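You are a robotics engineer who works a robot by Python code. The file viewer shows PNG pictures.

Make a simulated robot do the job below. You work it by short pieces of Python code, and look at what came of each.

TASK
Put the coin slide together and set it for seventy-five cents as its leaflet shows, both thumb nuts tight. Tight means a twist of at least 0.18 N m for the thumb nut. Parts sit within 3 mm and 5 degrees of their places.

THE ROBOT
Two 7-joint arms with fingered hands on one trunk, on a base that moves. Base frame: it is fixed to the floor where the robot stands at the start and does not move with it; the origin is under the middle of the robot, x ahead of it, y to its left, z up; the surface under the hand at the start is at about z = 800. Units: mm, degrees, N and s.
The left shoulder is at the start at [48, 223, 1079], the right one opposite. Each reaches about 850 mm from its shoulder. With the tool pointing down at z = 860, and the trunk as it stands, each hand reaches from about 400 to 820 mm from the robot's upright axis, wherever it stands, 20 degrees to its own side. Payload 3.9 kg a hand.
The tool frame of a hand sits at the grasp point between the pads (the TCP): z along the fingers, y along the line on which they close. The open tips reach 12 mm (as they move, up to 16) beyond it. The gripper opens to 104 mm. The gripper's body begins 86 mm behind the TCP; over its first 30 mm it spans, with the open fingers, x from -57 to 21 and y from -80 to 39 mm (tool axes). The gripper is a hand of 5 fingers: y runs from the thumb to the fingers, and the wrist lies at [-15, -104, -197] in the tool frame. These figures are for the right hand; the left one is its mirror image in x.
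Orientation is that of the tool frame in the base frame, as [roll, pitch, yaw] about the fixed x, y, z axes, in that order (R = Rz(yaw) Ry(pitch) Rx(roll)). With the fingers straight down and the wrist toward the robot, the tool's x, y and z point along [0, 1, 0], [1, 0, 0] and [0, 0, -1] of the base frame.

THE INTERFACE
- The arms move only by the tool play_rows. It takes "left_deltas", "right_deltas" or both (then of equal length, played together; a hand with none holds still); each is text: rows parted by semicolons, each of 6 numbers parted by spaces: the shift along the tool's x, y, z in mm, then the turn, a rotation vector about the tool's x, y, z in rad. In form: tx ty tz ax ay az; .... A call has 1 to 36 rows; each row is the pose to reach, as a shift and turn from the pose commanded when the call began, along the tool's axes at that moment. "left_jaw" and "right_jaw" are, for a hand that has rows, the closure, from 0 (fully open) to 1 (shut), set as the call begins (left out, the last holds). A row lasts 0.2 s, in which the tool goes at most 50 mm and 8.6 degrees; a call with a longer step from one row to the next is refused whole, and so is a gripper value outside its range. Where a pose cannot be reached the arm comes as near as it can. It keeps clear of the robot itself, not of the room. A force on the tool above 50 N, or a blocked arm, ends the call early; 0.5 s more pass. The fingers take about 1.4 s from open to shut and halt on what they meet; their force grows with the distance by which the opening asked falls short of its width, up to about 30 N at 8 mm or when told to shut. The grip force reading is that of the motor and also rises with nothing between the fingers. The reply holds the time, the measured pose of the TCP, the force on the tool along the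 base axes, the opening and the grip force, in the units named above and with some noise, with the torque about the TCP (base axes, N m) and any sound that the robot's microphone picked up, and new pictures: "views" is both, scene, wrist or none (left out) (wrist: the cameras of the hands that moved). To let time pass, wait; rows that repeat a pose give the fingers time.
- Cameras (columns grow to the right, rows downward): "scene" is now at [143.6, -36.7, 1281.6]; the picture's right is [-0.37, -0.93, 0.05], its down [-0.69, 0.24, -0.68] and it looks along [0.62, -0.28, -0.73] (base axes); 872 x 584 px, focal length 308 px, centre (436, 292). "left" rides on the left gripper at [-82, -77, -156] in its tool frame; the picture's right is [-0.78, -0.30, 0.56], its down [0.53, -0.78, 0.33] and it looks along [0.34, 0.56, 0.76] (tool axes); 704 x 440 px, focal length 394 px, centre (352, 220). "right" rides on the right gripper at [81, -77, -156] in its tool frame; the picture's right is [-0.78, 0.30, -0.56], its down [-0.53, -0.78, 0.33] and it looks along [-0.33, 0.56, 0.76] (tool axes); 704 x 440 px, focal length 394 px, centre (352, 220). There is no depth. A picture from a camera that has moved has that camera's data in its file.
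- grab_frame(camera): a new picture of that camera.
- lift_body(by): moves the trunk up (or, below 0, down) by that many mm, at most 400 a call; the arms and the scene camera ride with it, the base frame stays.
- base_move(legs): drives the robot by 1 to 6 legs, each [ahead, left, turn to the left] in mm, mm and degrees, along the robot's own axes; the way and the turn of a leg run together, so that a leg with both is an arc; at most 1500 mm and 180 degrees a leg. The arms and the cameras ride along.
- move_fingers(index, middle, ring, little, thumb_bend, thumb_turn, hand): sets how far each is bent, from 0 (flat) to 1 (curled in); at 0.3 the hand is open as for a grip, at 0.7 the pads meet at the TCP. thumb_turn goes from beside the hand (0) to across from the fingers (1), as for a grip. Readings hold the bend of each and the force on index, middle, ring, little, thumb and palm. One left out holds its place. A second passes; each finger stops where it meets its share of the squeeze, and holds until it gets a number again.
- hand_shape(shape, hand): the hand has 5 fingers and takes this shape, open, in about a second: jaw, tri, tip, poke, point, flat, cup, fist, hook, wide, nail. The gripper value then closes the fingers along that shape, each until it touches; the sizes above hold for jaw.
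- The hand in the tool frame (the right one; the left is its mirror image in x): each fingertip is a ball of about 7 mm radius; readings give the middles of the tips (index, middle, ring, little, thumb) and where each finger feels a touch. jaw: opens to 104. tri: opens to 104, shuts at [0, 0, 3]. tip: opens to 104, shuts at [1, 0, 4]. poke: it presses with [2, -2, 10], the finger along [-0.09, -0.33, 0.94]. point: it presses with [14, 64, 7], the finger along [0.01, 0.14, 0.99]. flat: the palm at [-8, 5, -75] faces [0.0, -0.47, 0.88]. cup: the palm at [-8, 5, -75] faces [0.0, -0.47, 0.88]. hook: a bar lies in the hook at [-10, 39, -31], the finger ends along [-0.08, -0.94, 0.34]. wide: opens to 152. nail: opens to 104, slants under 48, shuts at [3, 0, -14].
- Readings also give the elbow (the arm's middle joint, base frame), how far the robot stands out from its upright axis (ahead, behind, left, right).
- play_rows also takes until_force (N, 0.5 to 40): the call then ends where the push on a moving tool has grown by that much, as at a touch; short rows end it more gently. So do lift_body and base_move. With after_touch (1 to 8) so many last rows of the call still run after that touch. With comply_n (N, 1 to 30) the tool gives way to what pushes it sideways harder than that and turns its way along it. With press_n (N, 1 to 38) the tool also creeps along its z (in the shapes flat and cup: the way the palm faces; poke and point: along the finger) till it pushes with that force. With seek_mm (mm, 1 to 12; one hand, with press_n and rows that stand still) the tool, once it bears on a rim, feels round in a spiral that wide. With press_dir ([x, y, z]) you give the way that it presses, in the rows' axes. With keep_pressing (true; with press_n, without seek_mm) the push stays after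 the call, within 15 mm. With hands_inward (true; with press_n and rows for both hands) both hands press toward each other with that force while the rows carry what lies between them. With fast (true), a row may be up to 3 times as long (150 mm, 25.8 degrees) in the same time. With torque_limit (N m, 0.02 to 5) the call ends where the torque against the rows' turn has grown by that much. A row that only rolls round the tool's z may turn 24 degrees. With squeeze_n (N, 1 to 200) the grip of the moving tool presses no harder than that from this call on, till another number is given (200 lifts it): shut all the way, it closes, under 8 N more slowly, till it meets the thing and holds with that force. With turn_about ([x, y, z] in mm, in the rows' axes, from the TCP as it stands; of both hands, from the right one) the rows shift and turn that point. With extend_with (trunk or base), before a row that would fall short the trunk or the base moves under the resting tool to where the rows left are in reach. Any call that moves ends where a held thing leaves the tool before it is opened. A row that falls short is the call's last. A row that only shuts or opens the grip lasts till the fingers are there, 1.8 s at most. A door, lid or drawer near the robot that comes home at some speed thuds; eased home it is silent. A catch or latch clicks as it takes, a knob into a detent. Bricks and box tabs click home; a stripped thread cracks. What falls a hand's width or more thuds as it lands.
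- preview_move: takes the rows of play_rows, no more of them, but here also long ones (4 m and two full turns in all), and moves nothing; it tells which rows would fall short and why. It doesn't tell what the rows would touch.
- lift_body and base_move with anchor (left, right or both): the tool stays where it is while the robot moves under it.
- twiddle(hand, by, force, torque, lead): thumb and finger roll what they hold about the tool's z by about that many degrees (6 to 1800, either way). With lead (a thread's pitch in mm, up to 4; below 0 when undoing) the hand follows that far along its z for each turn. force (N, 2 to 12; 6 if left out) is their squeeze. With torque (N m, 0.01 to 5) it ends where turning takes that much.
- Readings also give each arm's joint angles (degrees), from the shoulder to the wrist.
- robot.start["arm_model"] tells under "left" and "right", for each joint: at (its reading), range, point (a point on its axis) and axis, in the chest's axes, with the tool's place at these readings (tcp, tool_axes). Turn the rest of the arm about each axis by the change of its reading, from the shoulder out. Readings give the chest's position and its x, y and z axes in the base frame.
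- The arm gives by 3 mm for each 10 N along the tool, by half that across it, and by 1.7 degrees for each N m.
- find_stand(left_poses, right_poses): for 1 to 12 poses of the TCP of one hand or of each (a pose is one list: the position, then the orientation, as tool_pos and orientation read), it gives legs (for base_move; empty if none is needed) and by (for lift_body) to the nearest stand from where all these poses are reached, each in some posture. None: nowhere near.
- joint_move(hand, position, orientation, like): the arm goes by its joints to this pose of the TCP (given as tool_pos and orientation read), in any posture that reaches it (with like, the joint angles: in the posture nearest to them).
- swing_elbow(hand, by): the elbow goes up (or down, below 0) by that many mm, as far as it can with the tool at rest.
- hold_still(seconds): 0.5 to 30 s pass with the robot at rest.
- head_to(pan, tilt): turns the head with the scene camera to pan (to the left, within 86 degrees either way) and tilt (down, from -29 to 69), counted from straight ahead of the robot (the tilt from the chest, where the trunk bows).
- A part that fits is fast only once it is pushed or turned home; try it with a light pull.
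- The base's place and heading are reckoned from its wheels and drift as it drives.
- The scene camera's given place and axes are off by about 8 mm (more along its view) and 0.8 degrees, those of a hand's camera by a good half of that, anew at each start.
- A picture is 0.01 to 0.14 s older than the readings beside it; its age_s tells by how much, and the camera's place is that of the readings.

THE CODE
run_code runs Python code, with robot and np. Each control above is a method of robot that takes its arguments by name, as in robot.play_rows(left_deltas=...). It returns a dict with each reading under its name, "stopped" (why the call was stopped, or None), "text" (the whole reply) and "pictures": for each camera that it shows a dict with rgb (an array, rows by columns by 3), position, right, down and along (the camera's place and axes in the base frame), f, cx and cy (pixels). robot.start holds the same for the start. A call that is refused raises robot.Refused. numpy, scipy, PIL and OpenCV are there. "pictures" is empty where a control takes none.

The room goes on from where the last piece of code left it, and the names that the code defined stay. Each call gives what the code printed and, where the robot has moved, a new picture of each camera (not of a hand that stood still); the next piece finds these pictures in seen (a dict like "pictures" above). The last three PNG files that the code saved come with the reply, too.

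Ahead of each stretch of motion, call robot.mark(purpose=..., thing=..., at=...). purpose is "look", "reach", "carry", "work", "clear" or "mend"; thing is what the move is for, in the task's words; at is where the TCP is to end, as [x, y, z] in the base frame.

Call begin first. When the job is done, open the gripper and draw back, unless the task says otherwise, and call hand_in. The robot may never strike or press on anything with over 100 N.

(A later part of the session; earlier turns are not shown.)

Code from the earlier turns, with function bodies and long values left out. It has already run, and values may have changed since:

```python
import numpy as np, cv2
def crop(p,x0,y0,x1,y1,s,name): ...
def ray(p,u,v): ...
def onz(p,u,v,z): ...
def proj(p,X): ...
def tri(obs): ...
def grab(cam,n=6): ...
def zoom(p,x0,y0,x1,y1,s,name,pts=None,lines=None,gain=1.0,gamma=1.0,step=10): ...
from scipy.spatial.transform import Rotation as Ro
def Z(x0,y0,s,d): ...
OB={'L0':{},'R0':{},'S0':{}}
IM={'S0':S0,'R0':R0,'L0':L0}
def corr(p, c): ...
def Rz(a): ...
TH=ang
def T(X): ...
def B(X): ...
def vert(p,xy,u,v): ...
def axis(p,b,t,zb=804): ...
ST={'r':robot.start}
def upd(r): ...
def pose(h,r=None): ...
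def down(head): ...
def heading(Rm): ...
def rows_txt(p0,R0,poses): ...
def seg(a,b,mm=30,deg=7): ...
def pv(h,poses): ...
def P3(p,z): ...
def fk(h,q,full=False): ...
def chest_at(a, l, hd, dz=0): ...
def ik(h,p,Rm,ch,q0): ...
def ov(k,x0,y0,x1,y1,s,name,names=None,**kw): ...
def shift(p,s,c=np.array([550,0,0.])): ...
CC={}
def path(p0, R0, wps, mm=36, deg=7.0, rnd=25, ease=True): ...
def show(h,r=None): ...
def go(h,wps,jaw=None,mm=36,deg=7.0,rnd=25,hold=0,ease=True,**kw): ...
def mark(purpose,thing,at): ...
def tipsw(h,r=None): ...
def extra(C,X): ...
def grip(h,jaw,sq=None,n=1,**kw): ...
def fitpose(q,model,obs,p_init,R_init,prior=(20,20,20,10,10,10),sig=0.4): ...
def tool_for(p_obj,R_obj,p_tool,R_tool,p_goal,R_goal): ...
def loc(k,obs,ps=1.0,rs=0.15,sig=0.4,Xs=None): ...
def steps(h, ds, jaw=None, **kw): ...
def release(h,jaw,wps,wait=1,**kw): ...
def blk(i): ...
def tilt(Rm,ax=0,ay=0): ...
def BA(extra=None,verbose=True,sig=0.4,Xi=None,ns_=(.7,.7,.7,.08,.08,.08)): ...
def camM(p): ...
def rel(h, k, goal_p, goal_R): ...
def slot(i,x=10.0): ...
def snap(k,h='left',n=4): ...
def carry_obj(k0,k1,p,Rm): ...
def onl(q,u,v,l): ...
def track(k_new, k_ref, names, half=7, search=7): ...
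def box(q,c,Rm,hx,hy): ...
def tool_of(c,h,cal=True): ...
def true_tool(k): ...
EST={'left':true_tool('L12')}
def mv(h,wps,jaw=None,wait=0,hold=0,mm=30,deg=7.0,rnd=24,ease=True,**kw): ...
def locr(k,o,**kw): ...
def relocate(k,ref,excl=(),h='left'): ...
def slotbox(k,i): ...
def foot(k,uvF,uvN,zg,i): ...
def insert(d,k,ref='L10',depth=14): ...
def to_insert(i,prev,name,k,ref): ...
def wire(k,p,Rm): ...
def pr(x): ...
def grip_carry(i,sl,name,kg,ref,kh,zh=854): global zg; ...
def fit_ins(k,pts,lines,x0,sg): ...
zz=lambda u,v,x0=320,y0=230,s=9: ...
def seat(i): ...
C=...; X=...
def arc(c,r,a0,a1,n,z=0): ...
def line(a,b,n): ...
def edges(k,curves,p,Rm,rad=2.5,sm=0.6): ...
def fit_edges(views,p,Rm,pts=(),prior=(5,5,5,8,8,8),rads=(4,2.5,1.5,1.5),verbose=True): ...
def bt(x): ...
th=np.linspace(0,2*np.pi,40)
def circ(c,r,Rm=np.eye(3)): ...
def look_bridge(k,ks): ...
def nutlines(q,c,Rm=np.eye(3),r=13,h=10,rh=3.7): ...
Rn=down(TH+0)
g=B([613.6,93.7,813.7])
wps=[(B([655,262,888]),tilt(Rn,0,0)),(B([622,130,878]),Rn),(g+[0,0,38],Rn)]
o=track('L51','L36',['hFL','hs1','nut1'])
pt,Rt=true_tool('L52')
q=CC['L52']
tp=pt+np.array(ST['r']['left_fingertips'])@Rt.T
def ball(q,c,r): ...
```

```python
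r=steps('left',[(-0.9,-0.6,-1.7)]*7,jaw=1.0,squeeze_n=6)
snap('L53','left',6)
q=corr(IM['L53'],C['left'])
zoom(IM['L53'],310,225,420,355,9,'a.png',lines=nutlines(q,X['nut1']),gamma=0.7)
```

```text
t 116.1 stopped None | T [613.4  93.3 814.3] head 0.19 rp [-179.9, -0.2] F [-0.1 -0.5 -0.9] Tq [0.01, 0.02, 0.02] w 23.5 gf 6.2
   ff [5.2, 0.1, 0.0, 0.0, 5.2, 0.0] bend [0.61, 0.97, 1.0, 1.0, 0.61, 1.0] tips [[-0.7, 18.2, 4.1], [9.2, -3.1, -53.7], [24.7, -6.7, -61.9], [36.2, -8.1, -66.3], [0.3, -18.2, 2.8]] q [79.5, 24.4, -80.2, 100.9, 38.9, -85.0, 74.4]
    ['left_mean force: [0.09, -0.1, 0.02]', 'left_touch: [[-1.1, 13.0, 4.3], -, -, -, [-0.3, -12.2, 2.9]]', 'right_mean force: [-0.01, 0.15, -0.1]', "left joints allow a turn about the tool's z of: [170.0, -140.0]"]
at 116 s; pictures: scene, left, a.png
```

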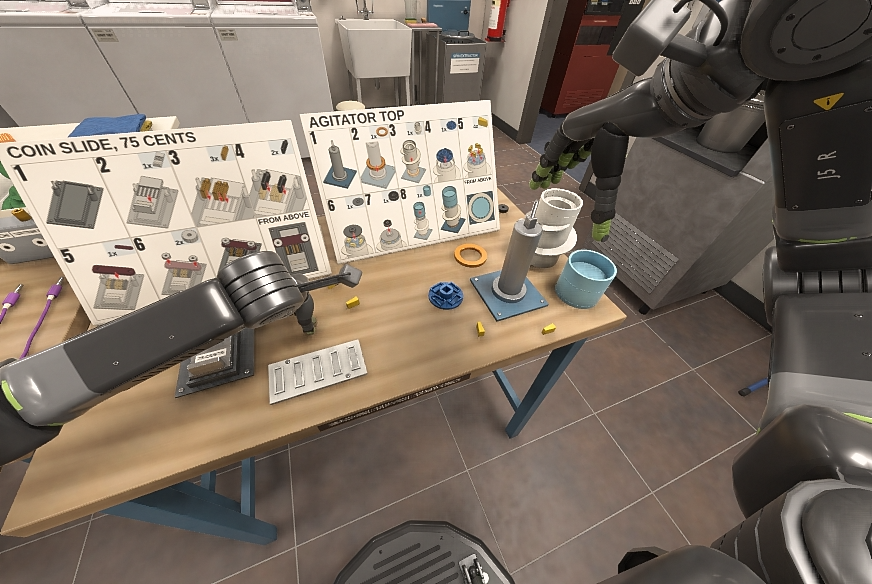

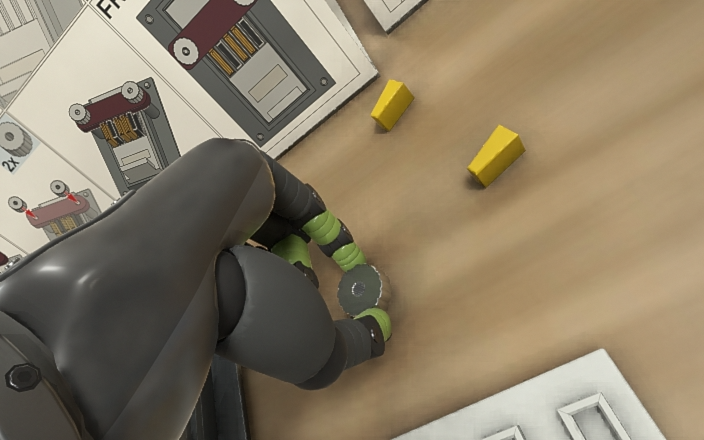

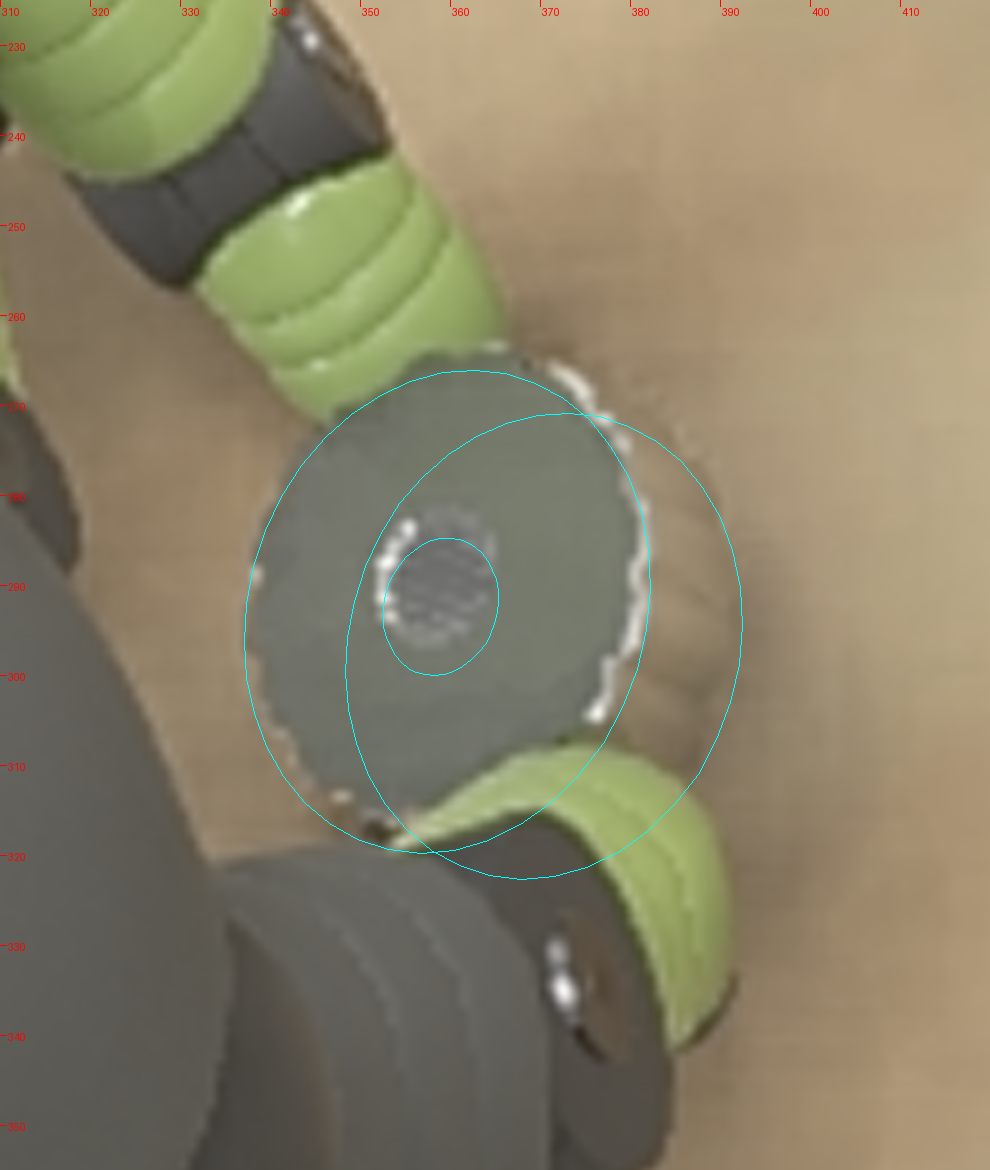

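```python
loc('L53',{'hFR':(601.3,349.2)},ps=0.8)
pt,Rt=true_tool('L53');print(T(pt).round(1))
nc=onz(CC['L53'],358.6,289.2,814.9);NT=Rt.T@(nc-pt);print('nut top in tool',NT.round(1))
EST['left']=(pt,pose('left')[1])
X['stL']=B([658.1,290.4,859.0]);X['stR']=B([658.1,205.8,859.0])
tg=X['stL']+[0,0,14+9]-Rn@NT
mark('carry','thumb nut',tg-[0,0,12])
r=mv('left',[(B([614,96,846]),Rn),(B([630,165,890]),Rn),(B([654,272,892]),Rn),(tg,Rn)],mm=28,rnd=30)
snap('L54','left',6);snap('S9','scene',6)
q=corr(IM['L54'],C['left'])
zoom(IM['L54'],310,225,420,355,9,'a.png',gamma=0.7,pts=[proj(q,X['stL'])])
zoom(IM['S9'],140,275,260,350,9,'b.png',gamma=0.7)
```

```text
loc L53 [-0.15, 0.46, -0.05, -0.04, -0.01, 0.03] rms 0.03 {}
[613.4  93.5 814.2]
nut top in tool [ 0.2  1.3 -0.7]
t 119.1 stopped None | T [656.3 290.5 880.5] head 0.19 rp [-179.9, -0.2] F [ 0.4  1.  -0.7] Tq [-0.0, -0.02, -0.01] w 22.5 gf 5.7
   ff [4.7, 0.1, 0.0, 0.1, 4.6, 0.0] bend [0.62, 1.0, 1.0, 1.0, 0.62, 1.0] tips [[-0.7, 18.2, 4.1], [8.5, -1.3, -58.9], [26.0, -4.0, -64.9], [37.2, -5.5, -70.4], [-1.1, -18.9, 2.7]] q [82.8, 49.6, -70.7, 100.0, 54.3, -74.8, 49.5]
    ['left_touch: [[-0.8, 12.4, 3.9], -, -, -, [-0.2, -13.0, 2.8]]', "left joints allow a turn about the tool's z of: [130.0, -150.0]"]
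at 119 s; pictures: scene, left, a.png, b.png
```

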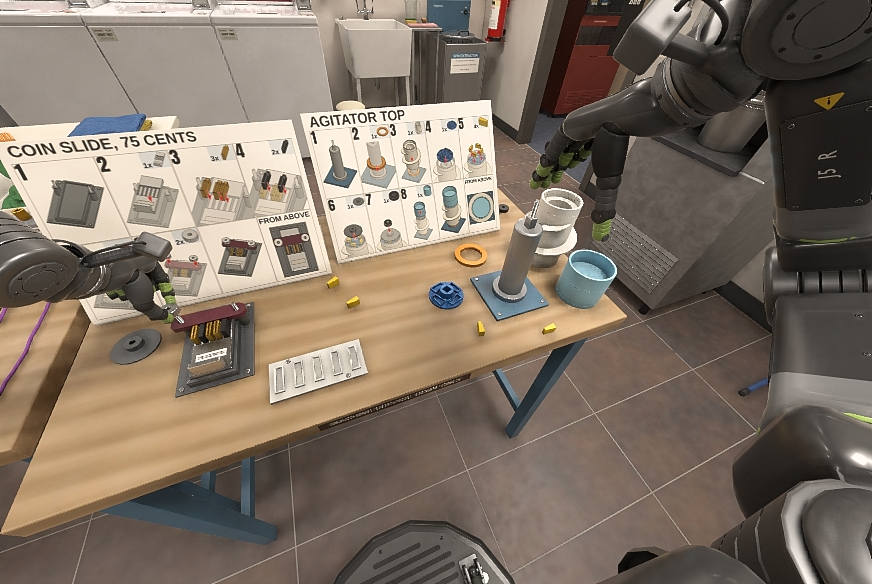

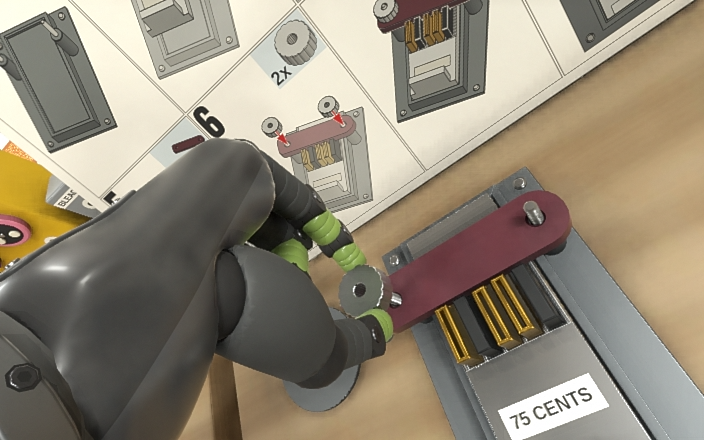

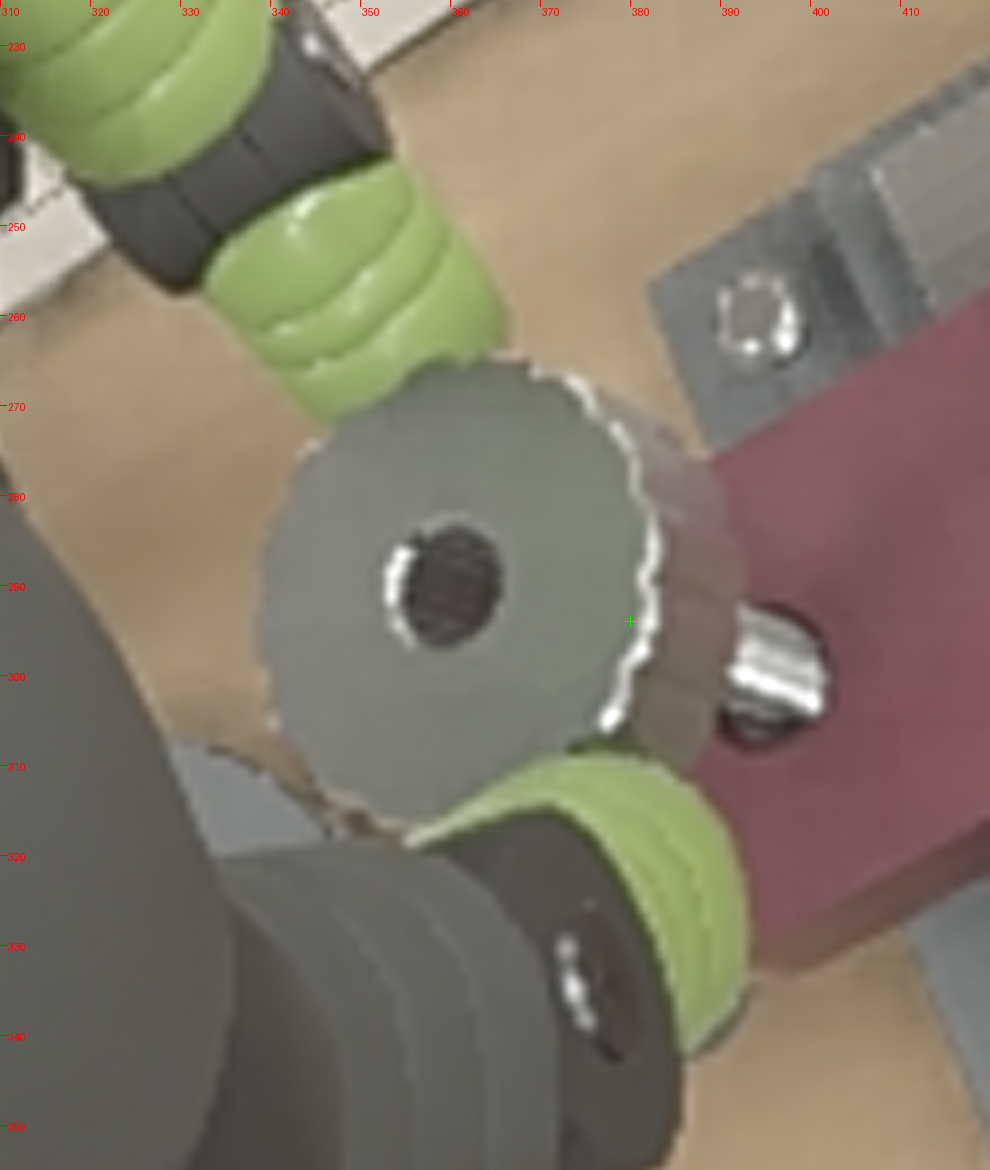

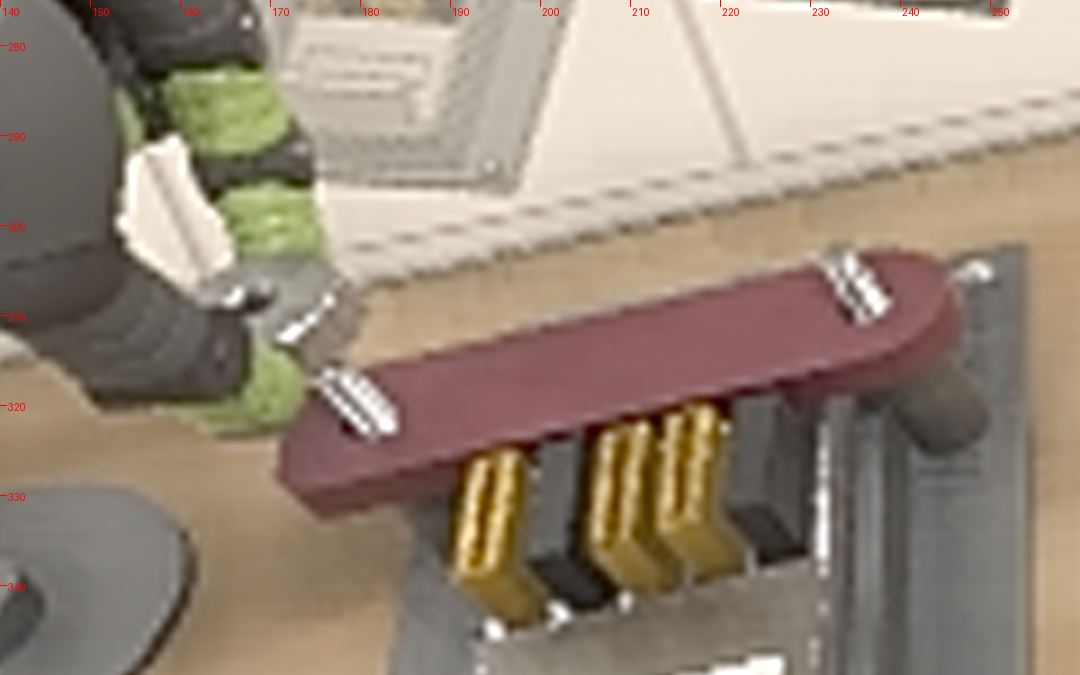

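```python
q=CC['L50']
for n in ['sFL','sFR','pFL','pFR','N01','N12','N23','N34','N45','Slb2']:
    X['m'+n]=X[n].copy()
OB['L50']={'m'+n:tuple(proj(q,X[n])) for n in ['sFL','sFR','pFL','pFR','N01','N12','N23','N34','N45','Slb2']}
OB['L50']['stR']=tuple(proj(q,X['stR']))
MF=list(OB['L50'])
def locm(k):
    o=track(k,'L50',MF);o.update({n:v for n,v in track(k,'L10',['Slb1','Slb3','Slb4']).items()})
    locr(k,o);print(list(o));return true_tool(k)
pt,Rt=locm('L54');print(T(pt).round(1),np.round(Ro.from_matrix(Rn.T@Rt).as_rotvec(degrees=True),2))
os_=track('S9','S1',['sNL','sNR','sFR','sFL','pNL','pNR','pFR','hFL','hFR','hNR','hNL','hs1','hs2','rNL','rNR']);locr('S9',os_,ps=1.5,rs=0.2)
zt=(pt+Rt@NT)[2]
nc=onz(CC['L54'],359.4,289.6,zt);print('nut top',T(nc).round(1),'tool',(Rt.T@(nc-pt)).round(1))
print(T(tri([(CC['L54'],359.4,289.6),(CC['S9'],167.6,307.7)])[0]).round(1))
q=CC['L54']
zoom(IM['L54'],325,250,415,335,11,'a.png',gamma=0.7,pts=[proj(q,X['stL'])],lines=nutlines(q,nc)+[proj(q,circ(X['stL']-[0,0,15.5],3))])
q=CC['S9']
zoom(IM['S9'],150,290,200,335,18,'b.png',gamma=0.7,pts=[proj(q,X['stL'])],lines=nutlines(q,nc),step=5)
```

```text
loc L54 [-0.39, 0.15, 0.28, -0.03, 0.03, -0.0] rms 0.21 {}
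['msFL', 'msFR', 'mpFL', 'mpFR', 'mN01', 'mN12', 'mN23', 'mN34', 'mN45', 'mSlb2', 'stR', 'Slb1', 'Slb3']
[655.5 291.5 878.4] [ 0.2  0.1 -0.1]
loc S9 [-0.31, -0.05, 0.13, 0.0, -0.02, -0.12] rms 0.23 {}
nut top [656.4 291.4 879.1] tool [-0.2  0.9 -0.7]
[652.6 288.1 886.8]
at 119 s; pictures: a.png, b.png
```

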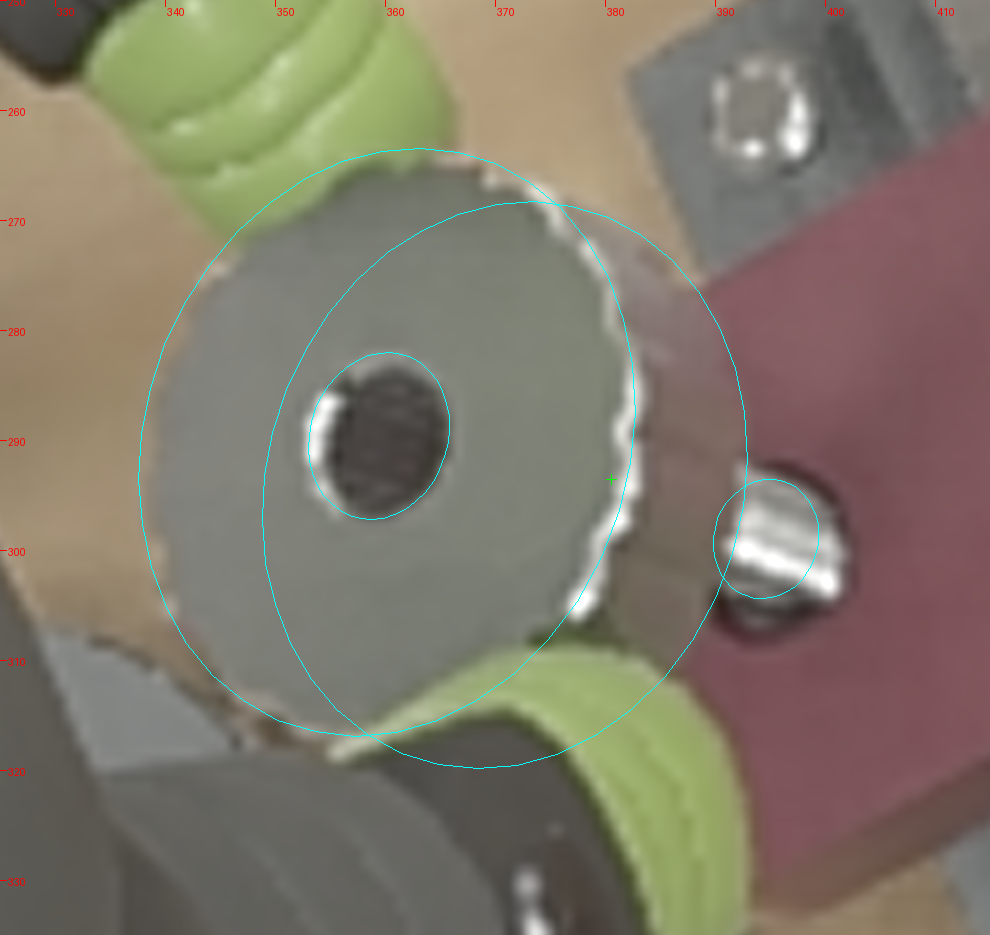

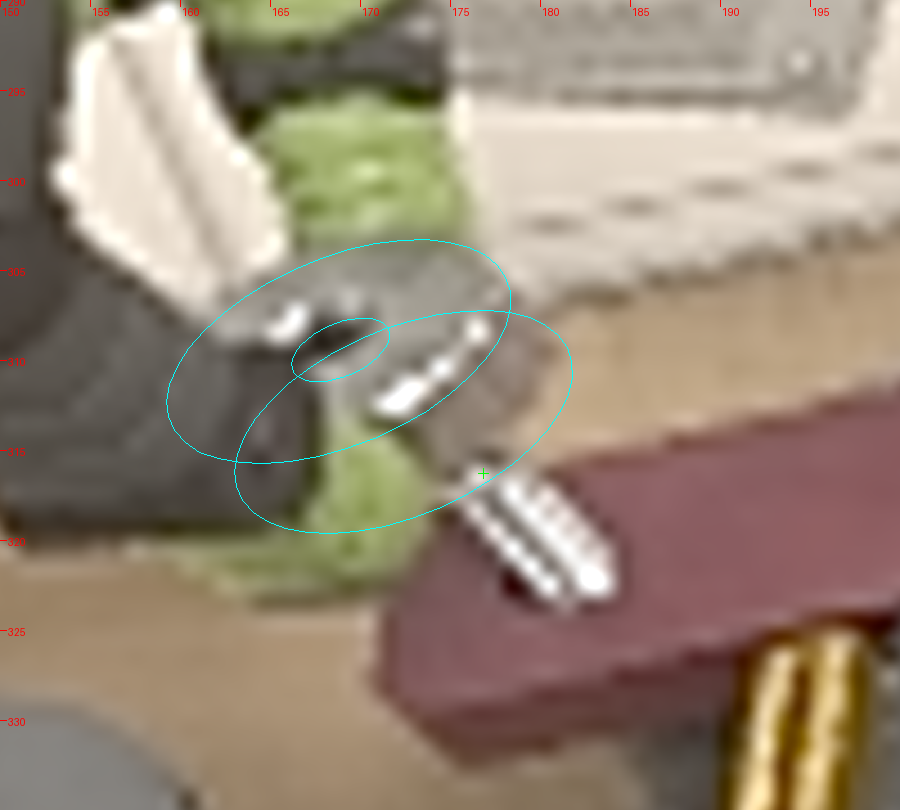

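```python
r=steps('left',[(1.6,-0.5,-1.5),(2.1,-0.6,-3.5)]+[(2.1,-0.6,-z) for z in (5,6.5,8,9.5,11,12.5,14,15.5)],until_force=2.0)
def look_nut(k,ks,st='stL'):
    snap(k,'left',6);snap(ks,'scene',6)
    pt,Rt=locm(k);print('tool',T(pt).round(1),'nut top by grip',T(pt+Rt@NT).round(1))
    q=CC[k]
    zoom(IM[k],315,235,425,345,9,'a.png',gamma=0.7,pts=[proj(q,X[st])])
    zoom(IM[ks],150,290,200,335,18,'b.png',gamma=0.7,step=5)
look_nut('L55','S10')
```

```text
t 121.5 stopped None | T [659.4 289.4 864.4] head 0.19 rp [-179.9, -0.2] F [-1.2  0.2  0.2] Tq [0.0, 0.01, 0.01] w 22.5 gf 5.4
   ff [4.4, 0.1, 0.0, 0.1, 5.6, 0.0] bend [0.62, 1.0, 1.0, 1.0, 0.62, 1.0] tips [[-0.2, 17.0, 3.8], [8.5, -1.3, -58.9], [26.0, -4.0, -64.9], [37.2, -5.5, -70.4], [0.4, -18.8, 2.9]] q [82.1, 49.2, -72.5, 98.9, 53.3, -72.6, 50.2]
    ['left_touch: [[-0.3, 12.5, 4.3], -, -, -, [1.4, -13.0, 2.4]]', "left joints allow a turn about the tool's z of: [130.0, -140.0]"]
loc L55 [-0.08, 0.83, 0.71, -0.03, 0.07, 0.05] rms 0.22 {}
['msFL', 'msFR', 'mpFL', 'mpFR', 'mN01', 'mN12', 'mN23', 'mN34', 'mN45', 'mSlb2', 'stR', 'Slb1', 'Slb3']
tool [658.5 290.  863.7] nut top by grip [659.9 290.2 864.4]
at 121 s; pictures: scene, left, a.png, b.png
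```

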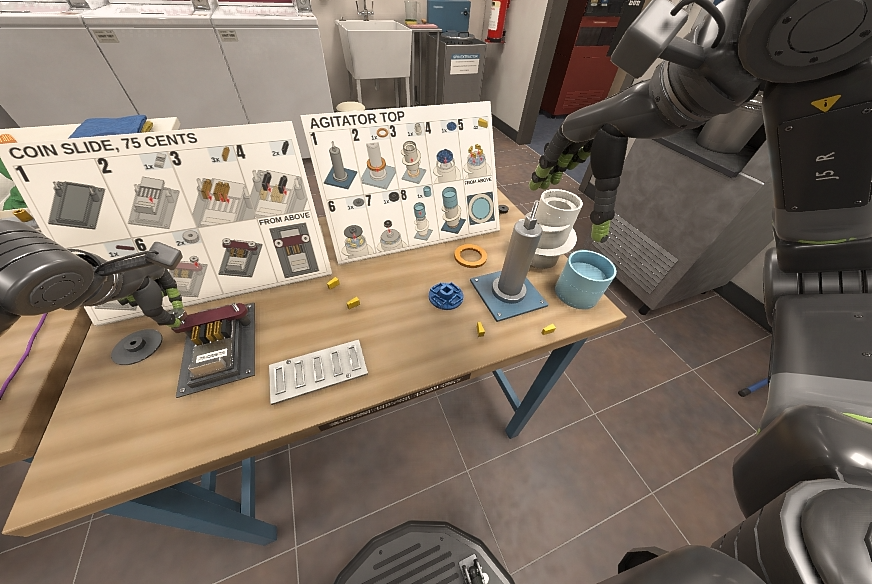

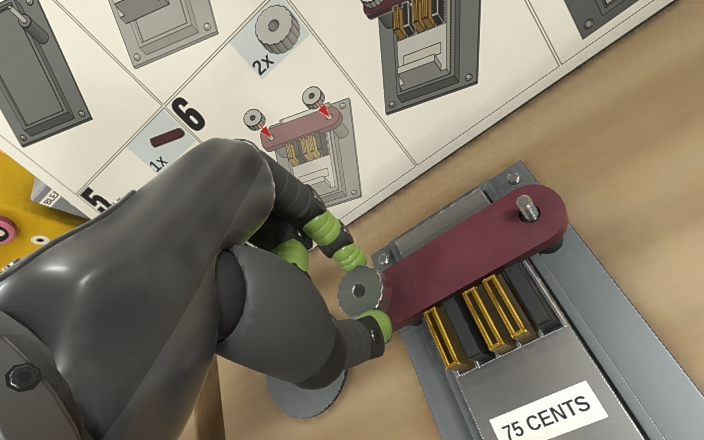

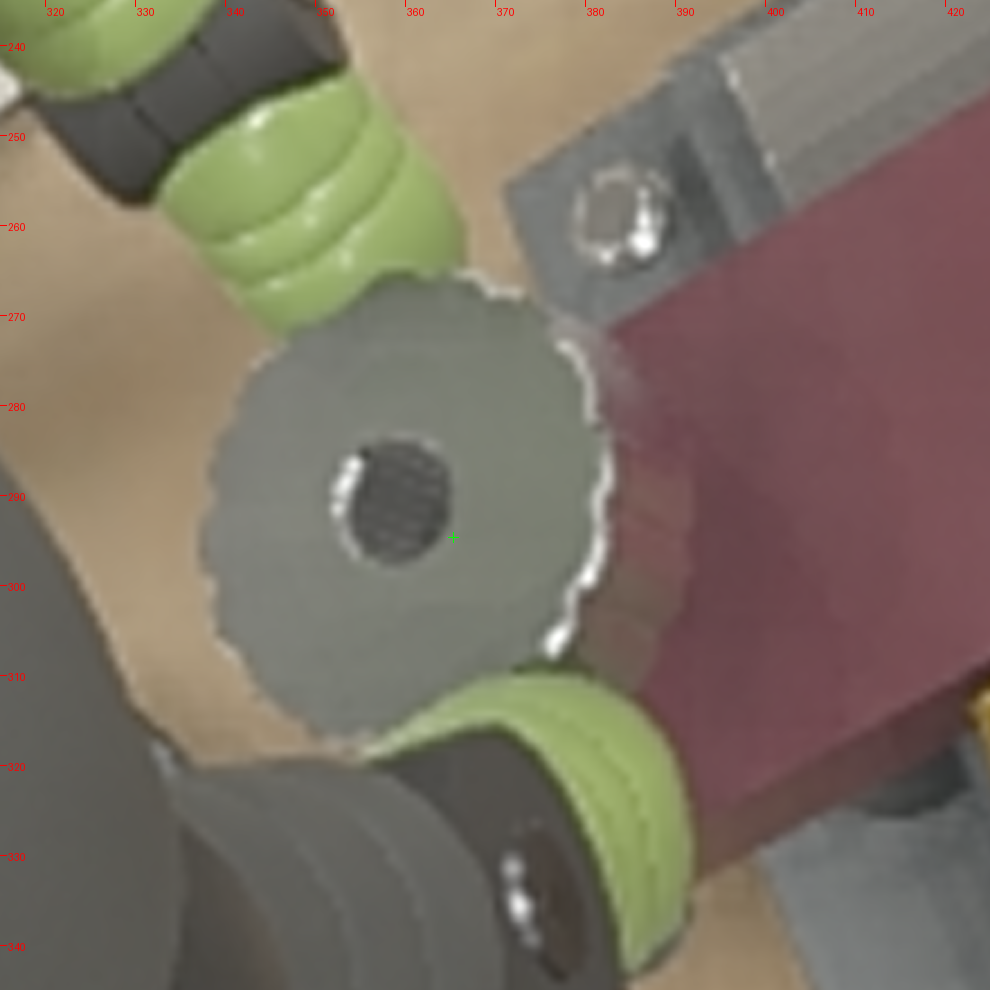

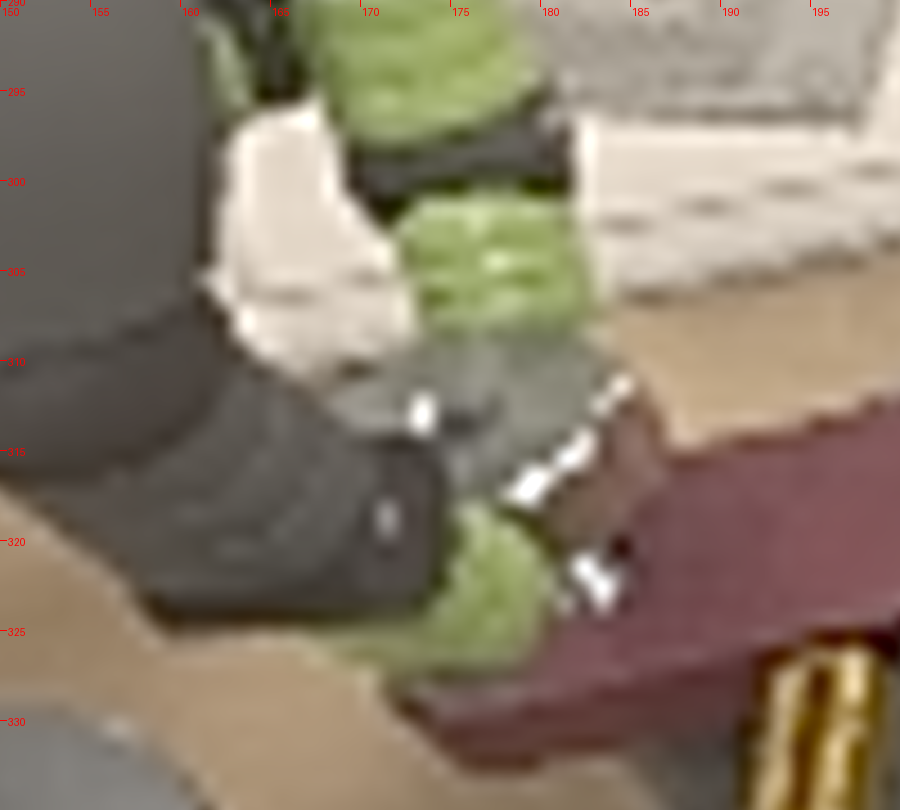

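```python
r=steps('left',[(-0.6,0.1,-z) for z in (1,2.2,3.4,4.6,5.8,7,8.2,9.4)],until_force=2.0)
look_nut('L56','S11')
```

```text
t 123.3 stopped stopped in row 7 (left hand): the force on the tool changed by as much as was asked; the commanded pose now lies on the row's line, as far along as the tool got | T [657.4 289.3 860.7] head 0.19 rp [-179.9, -0.2] F [-0.5  0.6  1.1] Tq [0.0, -0.03, 0.01] w 22.6 gf 5.7
   ff [5.0, 0.0, 0.0, 0.1, 5.5, 0.0] bend [0.62, 1.0, 1.0, 1.0, 0.62, 1.0] tips [[-0.2, 17.0, 3.8], [8.5, -1.3, -58.9], [26.0, -4.0, -64.9], [37.2, -5.5, -70.4], [0.4, -18.8, 2.9]] q [81.5, 49.2, -72.5, 99.0, 52.8, -72.3, 50.4]
    ['left_touch: [[-1.5, 12.2, 4.6], -, -, -, [1.4, -13.1, 2.7]]', "left joints allow a turn about the tool's z of: [130.0, -140.0]", "stopped in row 7 (left hand): the force on the tool changed by as much as was asked; the commanded pose now lies on the row's line, as far along as the tool got"]
loc L56 [0.73, 1.13, 0.04, -0.04, 0.06, 0.03] rms 0.24 {}
['msFL', 'msFR', 'mpFL', 'mpFR', 'mN01', 'mN12', 'mN23', 'mN34', 'mN45', 'mSlb2', 'stR', 'Slb1', 'Slb3']
tool [658.1 289.9 859.5] nut top by grip [659.4 290.1 860.2]
at 123 s; pictures: scene, left, a.png, b.png
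```

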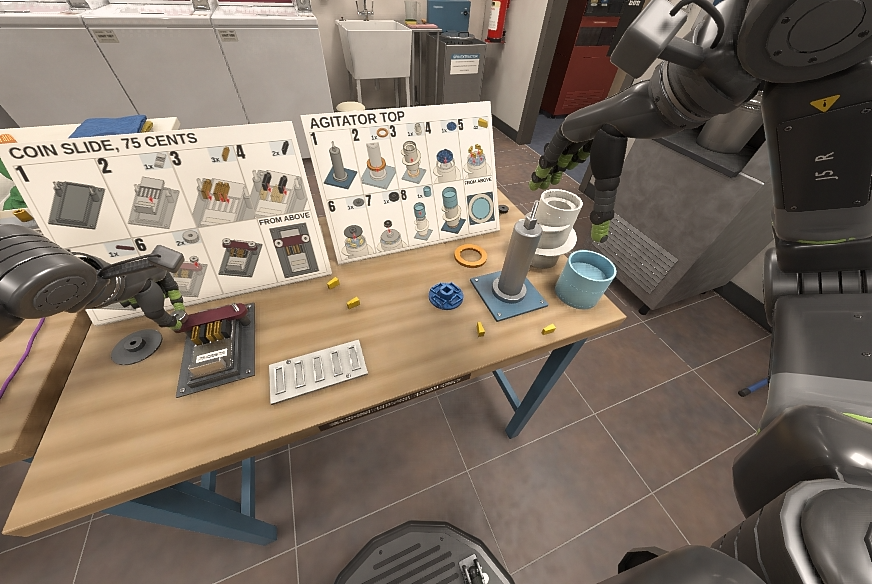

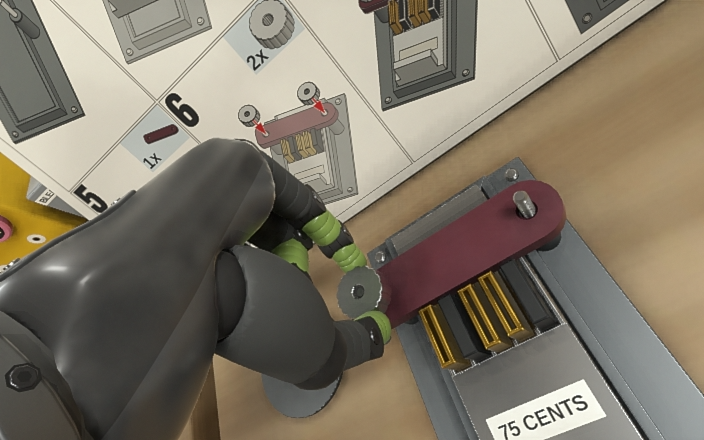

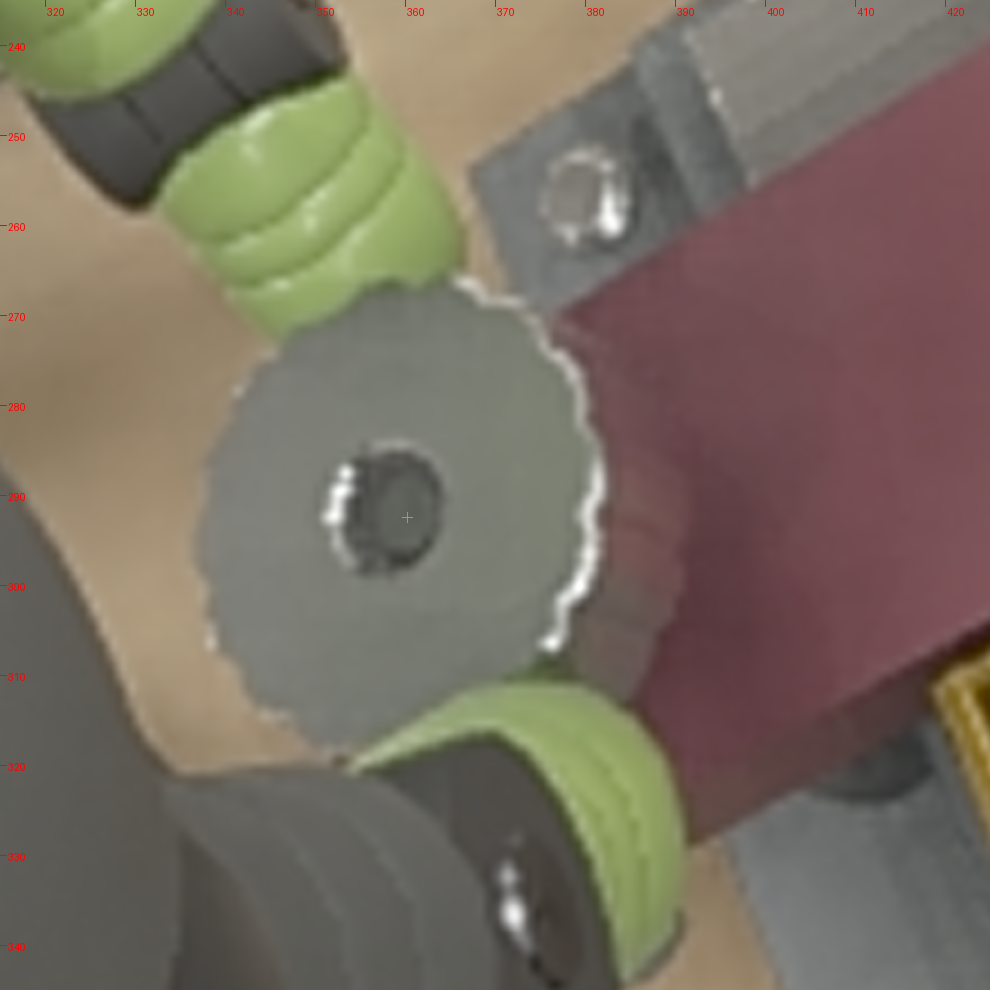

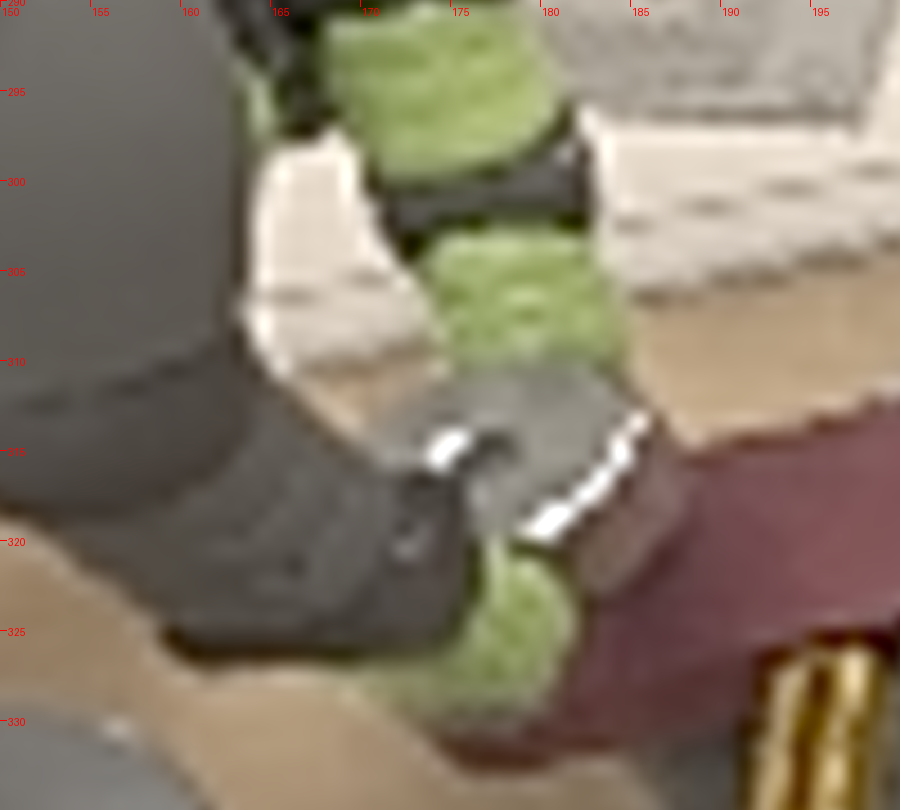

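```python
p,_=pose('left')
mark('work','thumb nut',p-[0,0,4])
r=upd(robot.twiddle(hand='left',by=1260,force=6,torque=0.26,lead=1.0));show('left')
look_nut('L57','S12')
```

```text
t 182.6 stopped None | T [658.9 288.1 859. ] head -0.11 rp [179.7, -0.1] F [ 0.4 -0.2 -0.3] Tq [0.02, -0.04, 0.02] w 25.0 gf 0.2
   ff [0.0, 0.0, 0.0, 0.0, 0.0, 0.0] bend [0.6, 0.95, 0.97, 0.99, 0.64, 1.0] tips [[-10.4, 19.6, 4.2], [8.2, -3.2, -51.7], [25.0, -5.1, -59.3], [36.0, -7.7, -64.5], [10.5, -19.8, 3.3]] q [81.0, 49.4, -72.5, 99.3, 52.3, -71.7, 50.5]
    ['fingers rolled: 1168.0', 'strokes: 30']
loc L57 [0.57, 1.81, -0.64, -0.02, 0.08, 0.07] rms 0.14 {}
['msFL', 'msFR', 'mpFR', 'mN01', 'mN12', 'mN23', 'mN34', 'mN45', 'mSlb2', 'stR', 'Slb3']
tool [658.  289.2 856.4] nut top by grip [659.3 289.3 857.1]
at 183 s; pictures: scene, left, a.png, b.png
```

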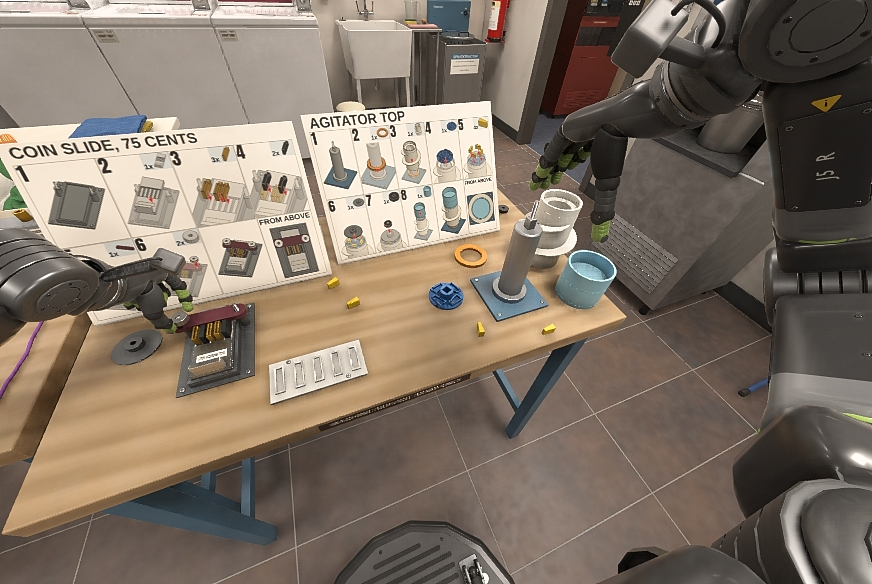

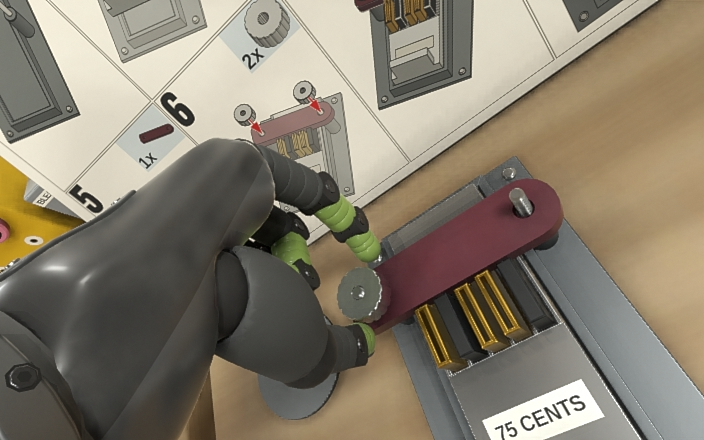

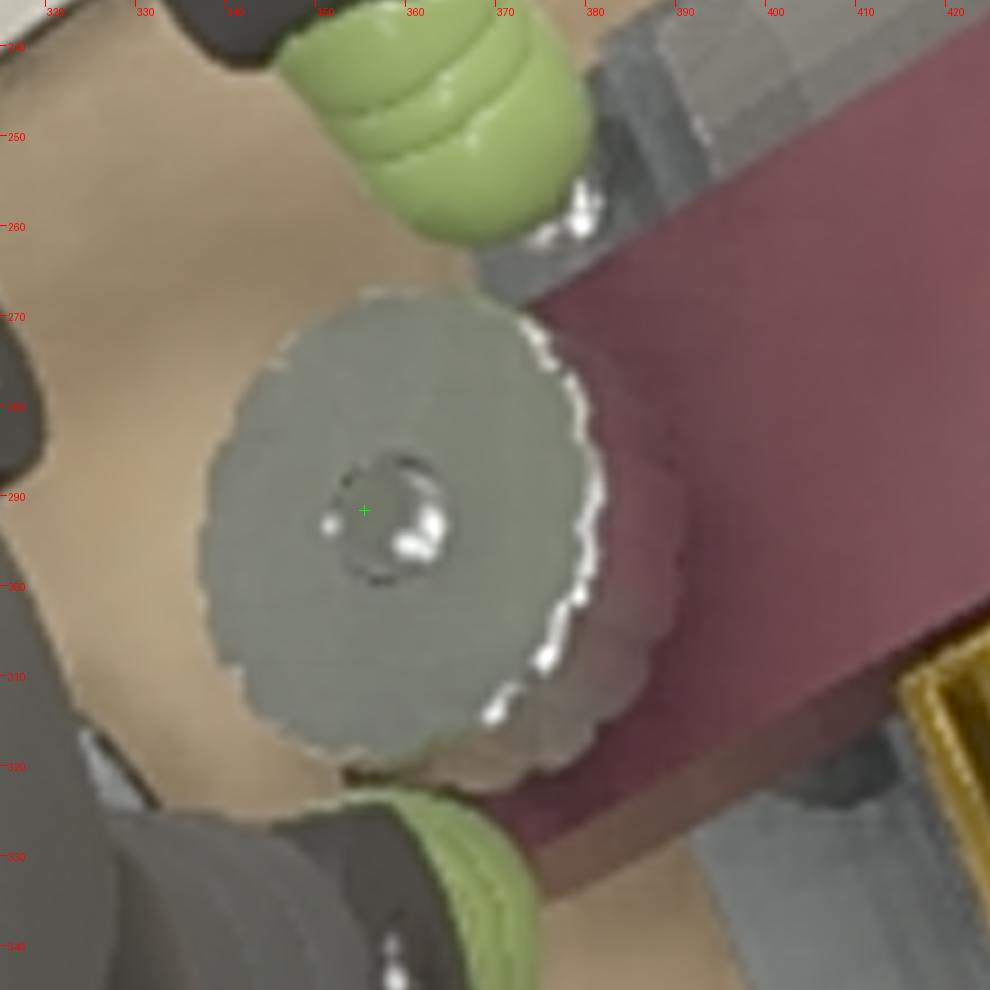

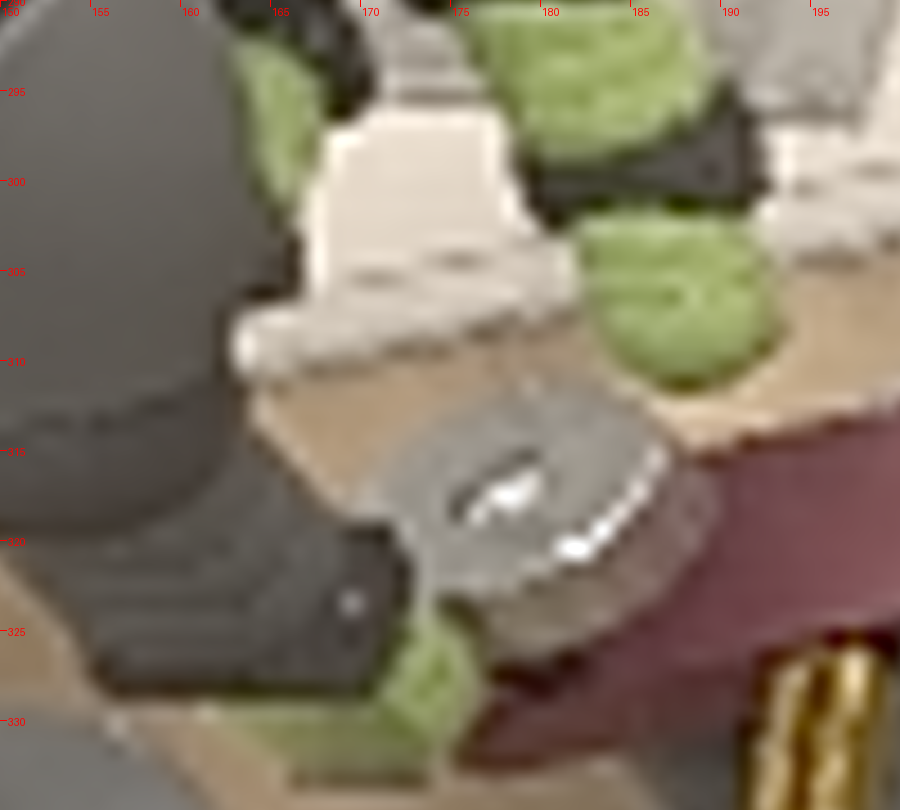

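```python
r=upd(robot.twiddle(hand='left',by=540,force=6,torque=0.26,lead=1.0));show('left')
look_nut('L58','S13')
```

```text
t 247.6 stopped the grip shut on nothing | T [641.6 286.1 862.2] head -59.41 rp [179.7, 0.0] F [-2.5 -2.3  1.6] Tq [0.02, 0.01, -0.01] w 2.8 gf 0.0
   ff [0.1, 0.0, 0.1, 0.1, 0.0, 0.0] bend [0.69, 0.95, 0.98, 0.99, 0.7, 1.0] tips [[-0.7, 8.7, 2.8], [8.6, -4.4, -50.8], [25.4, -7.1, -58.6], [35.7, -8.3, -66.1], [-0.9, -0.6, 2.0]] q [71.3, 47.2, -53.0, 83.5, 89.6, -72.2, -31.9]
    ['left_mean force: [-2.43, -0.48, 0.97]', 'right_mean force: [0.16, 0.09, 0.11]', 'fingers rolled: 500.0', 'strokes: 13', 'stopped: the grip shut on nothing']
loc L58 [-0.18, -0.66, 0.94, -0.15, 0.48, -0.07] rms 2.55 {'mpFR': [2.0, 6.7], 'mN34': [-0.5, 6.3], 'mN45': [0.0, -1.3]}
loc L58 [0.64, -0.22, -0.61, 0.06, 0.13, 0.06] rms 1.96 {'mN34': [-0.1, 6.7]}
loc L58 [0.67, -0.22, -0.61, 0.11, 0.13, 0.11] rms 0.28 {}
['mpFR', 'mN34', 'mN45', 'mSlb2', 'Slb1', 'Slb3', 'Slb4']
tool [641.3 286.3 862. ] nut top by grip [642.1 285.2 862.7]
at 248 s; pictures: scene, left, a.png, b.png
```

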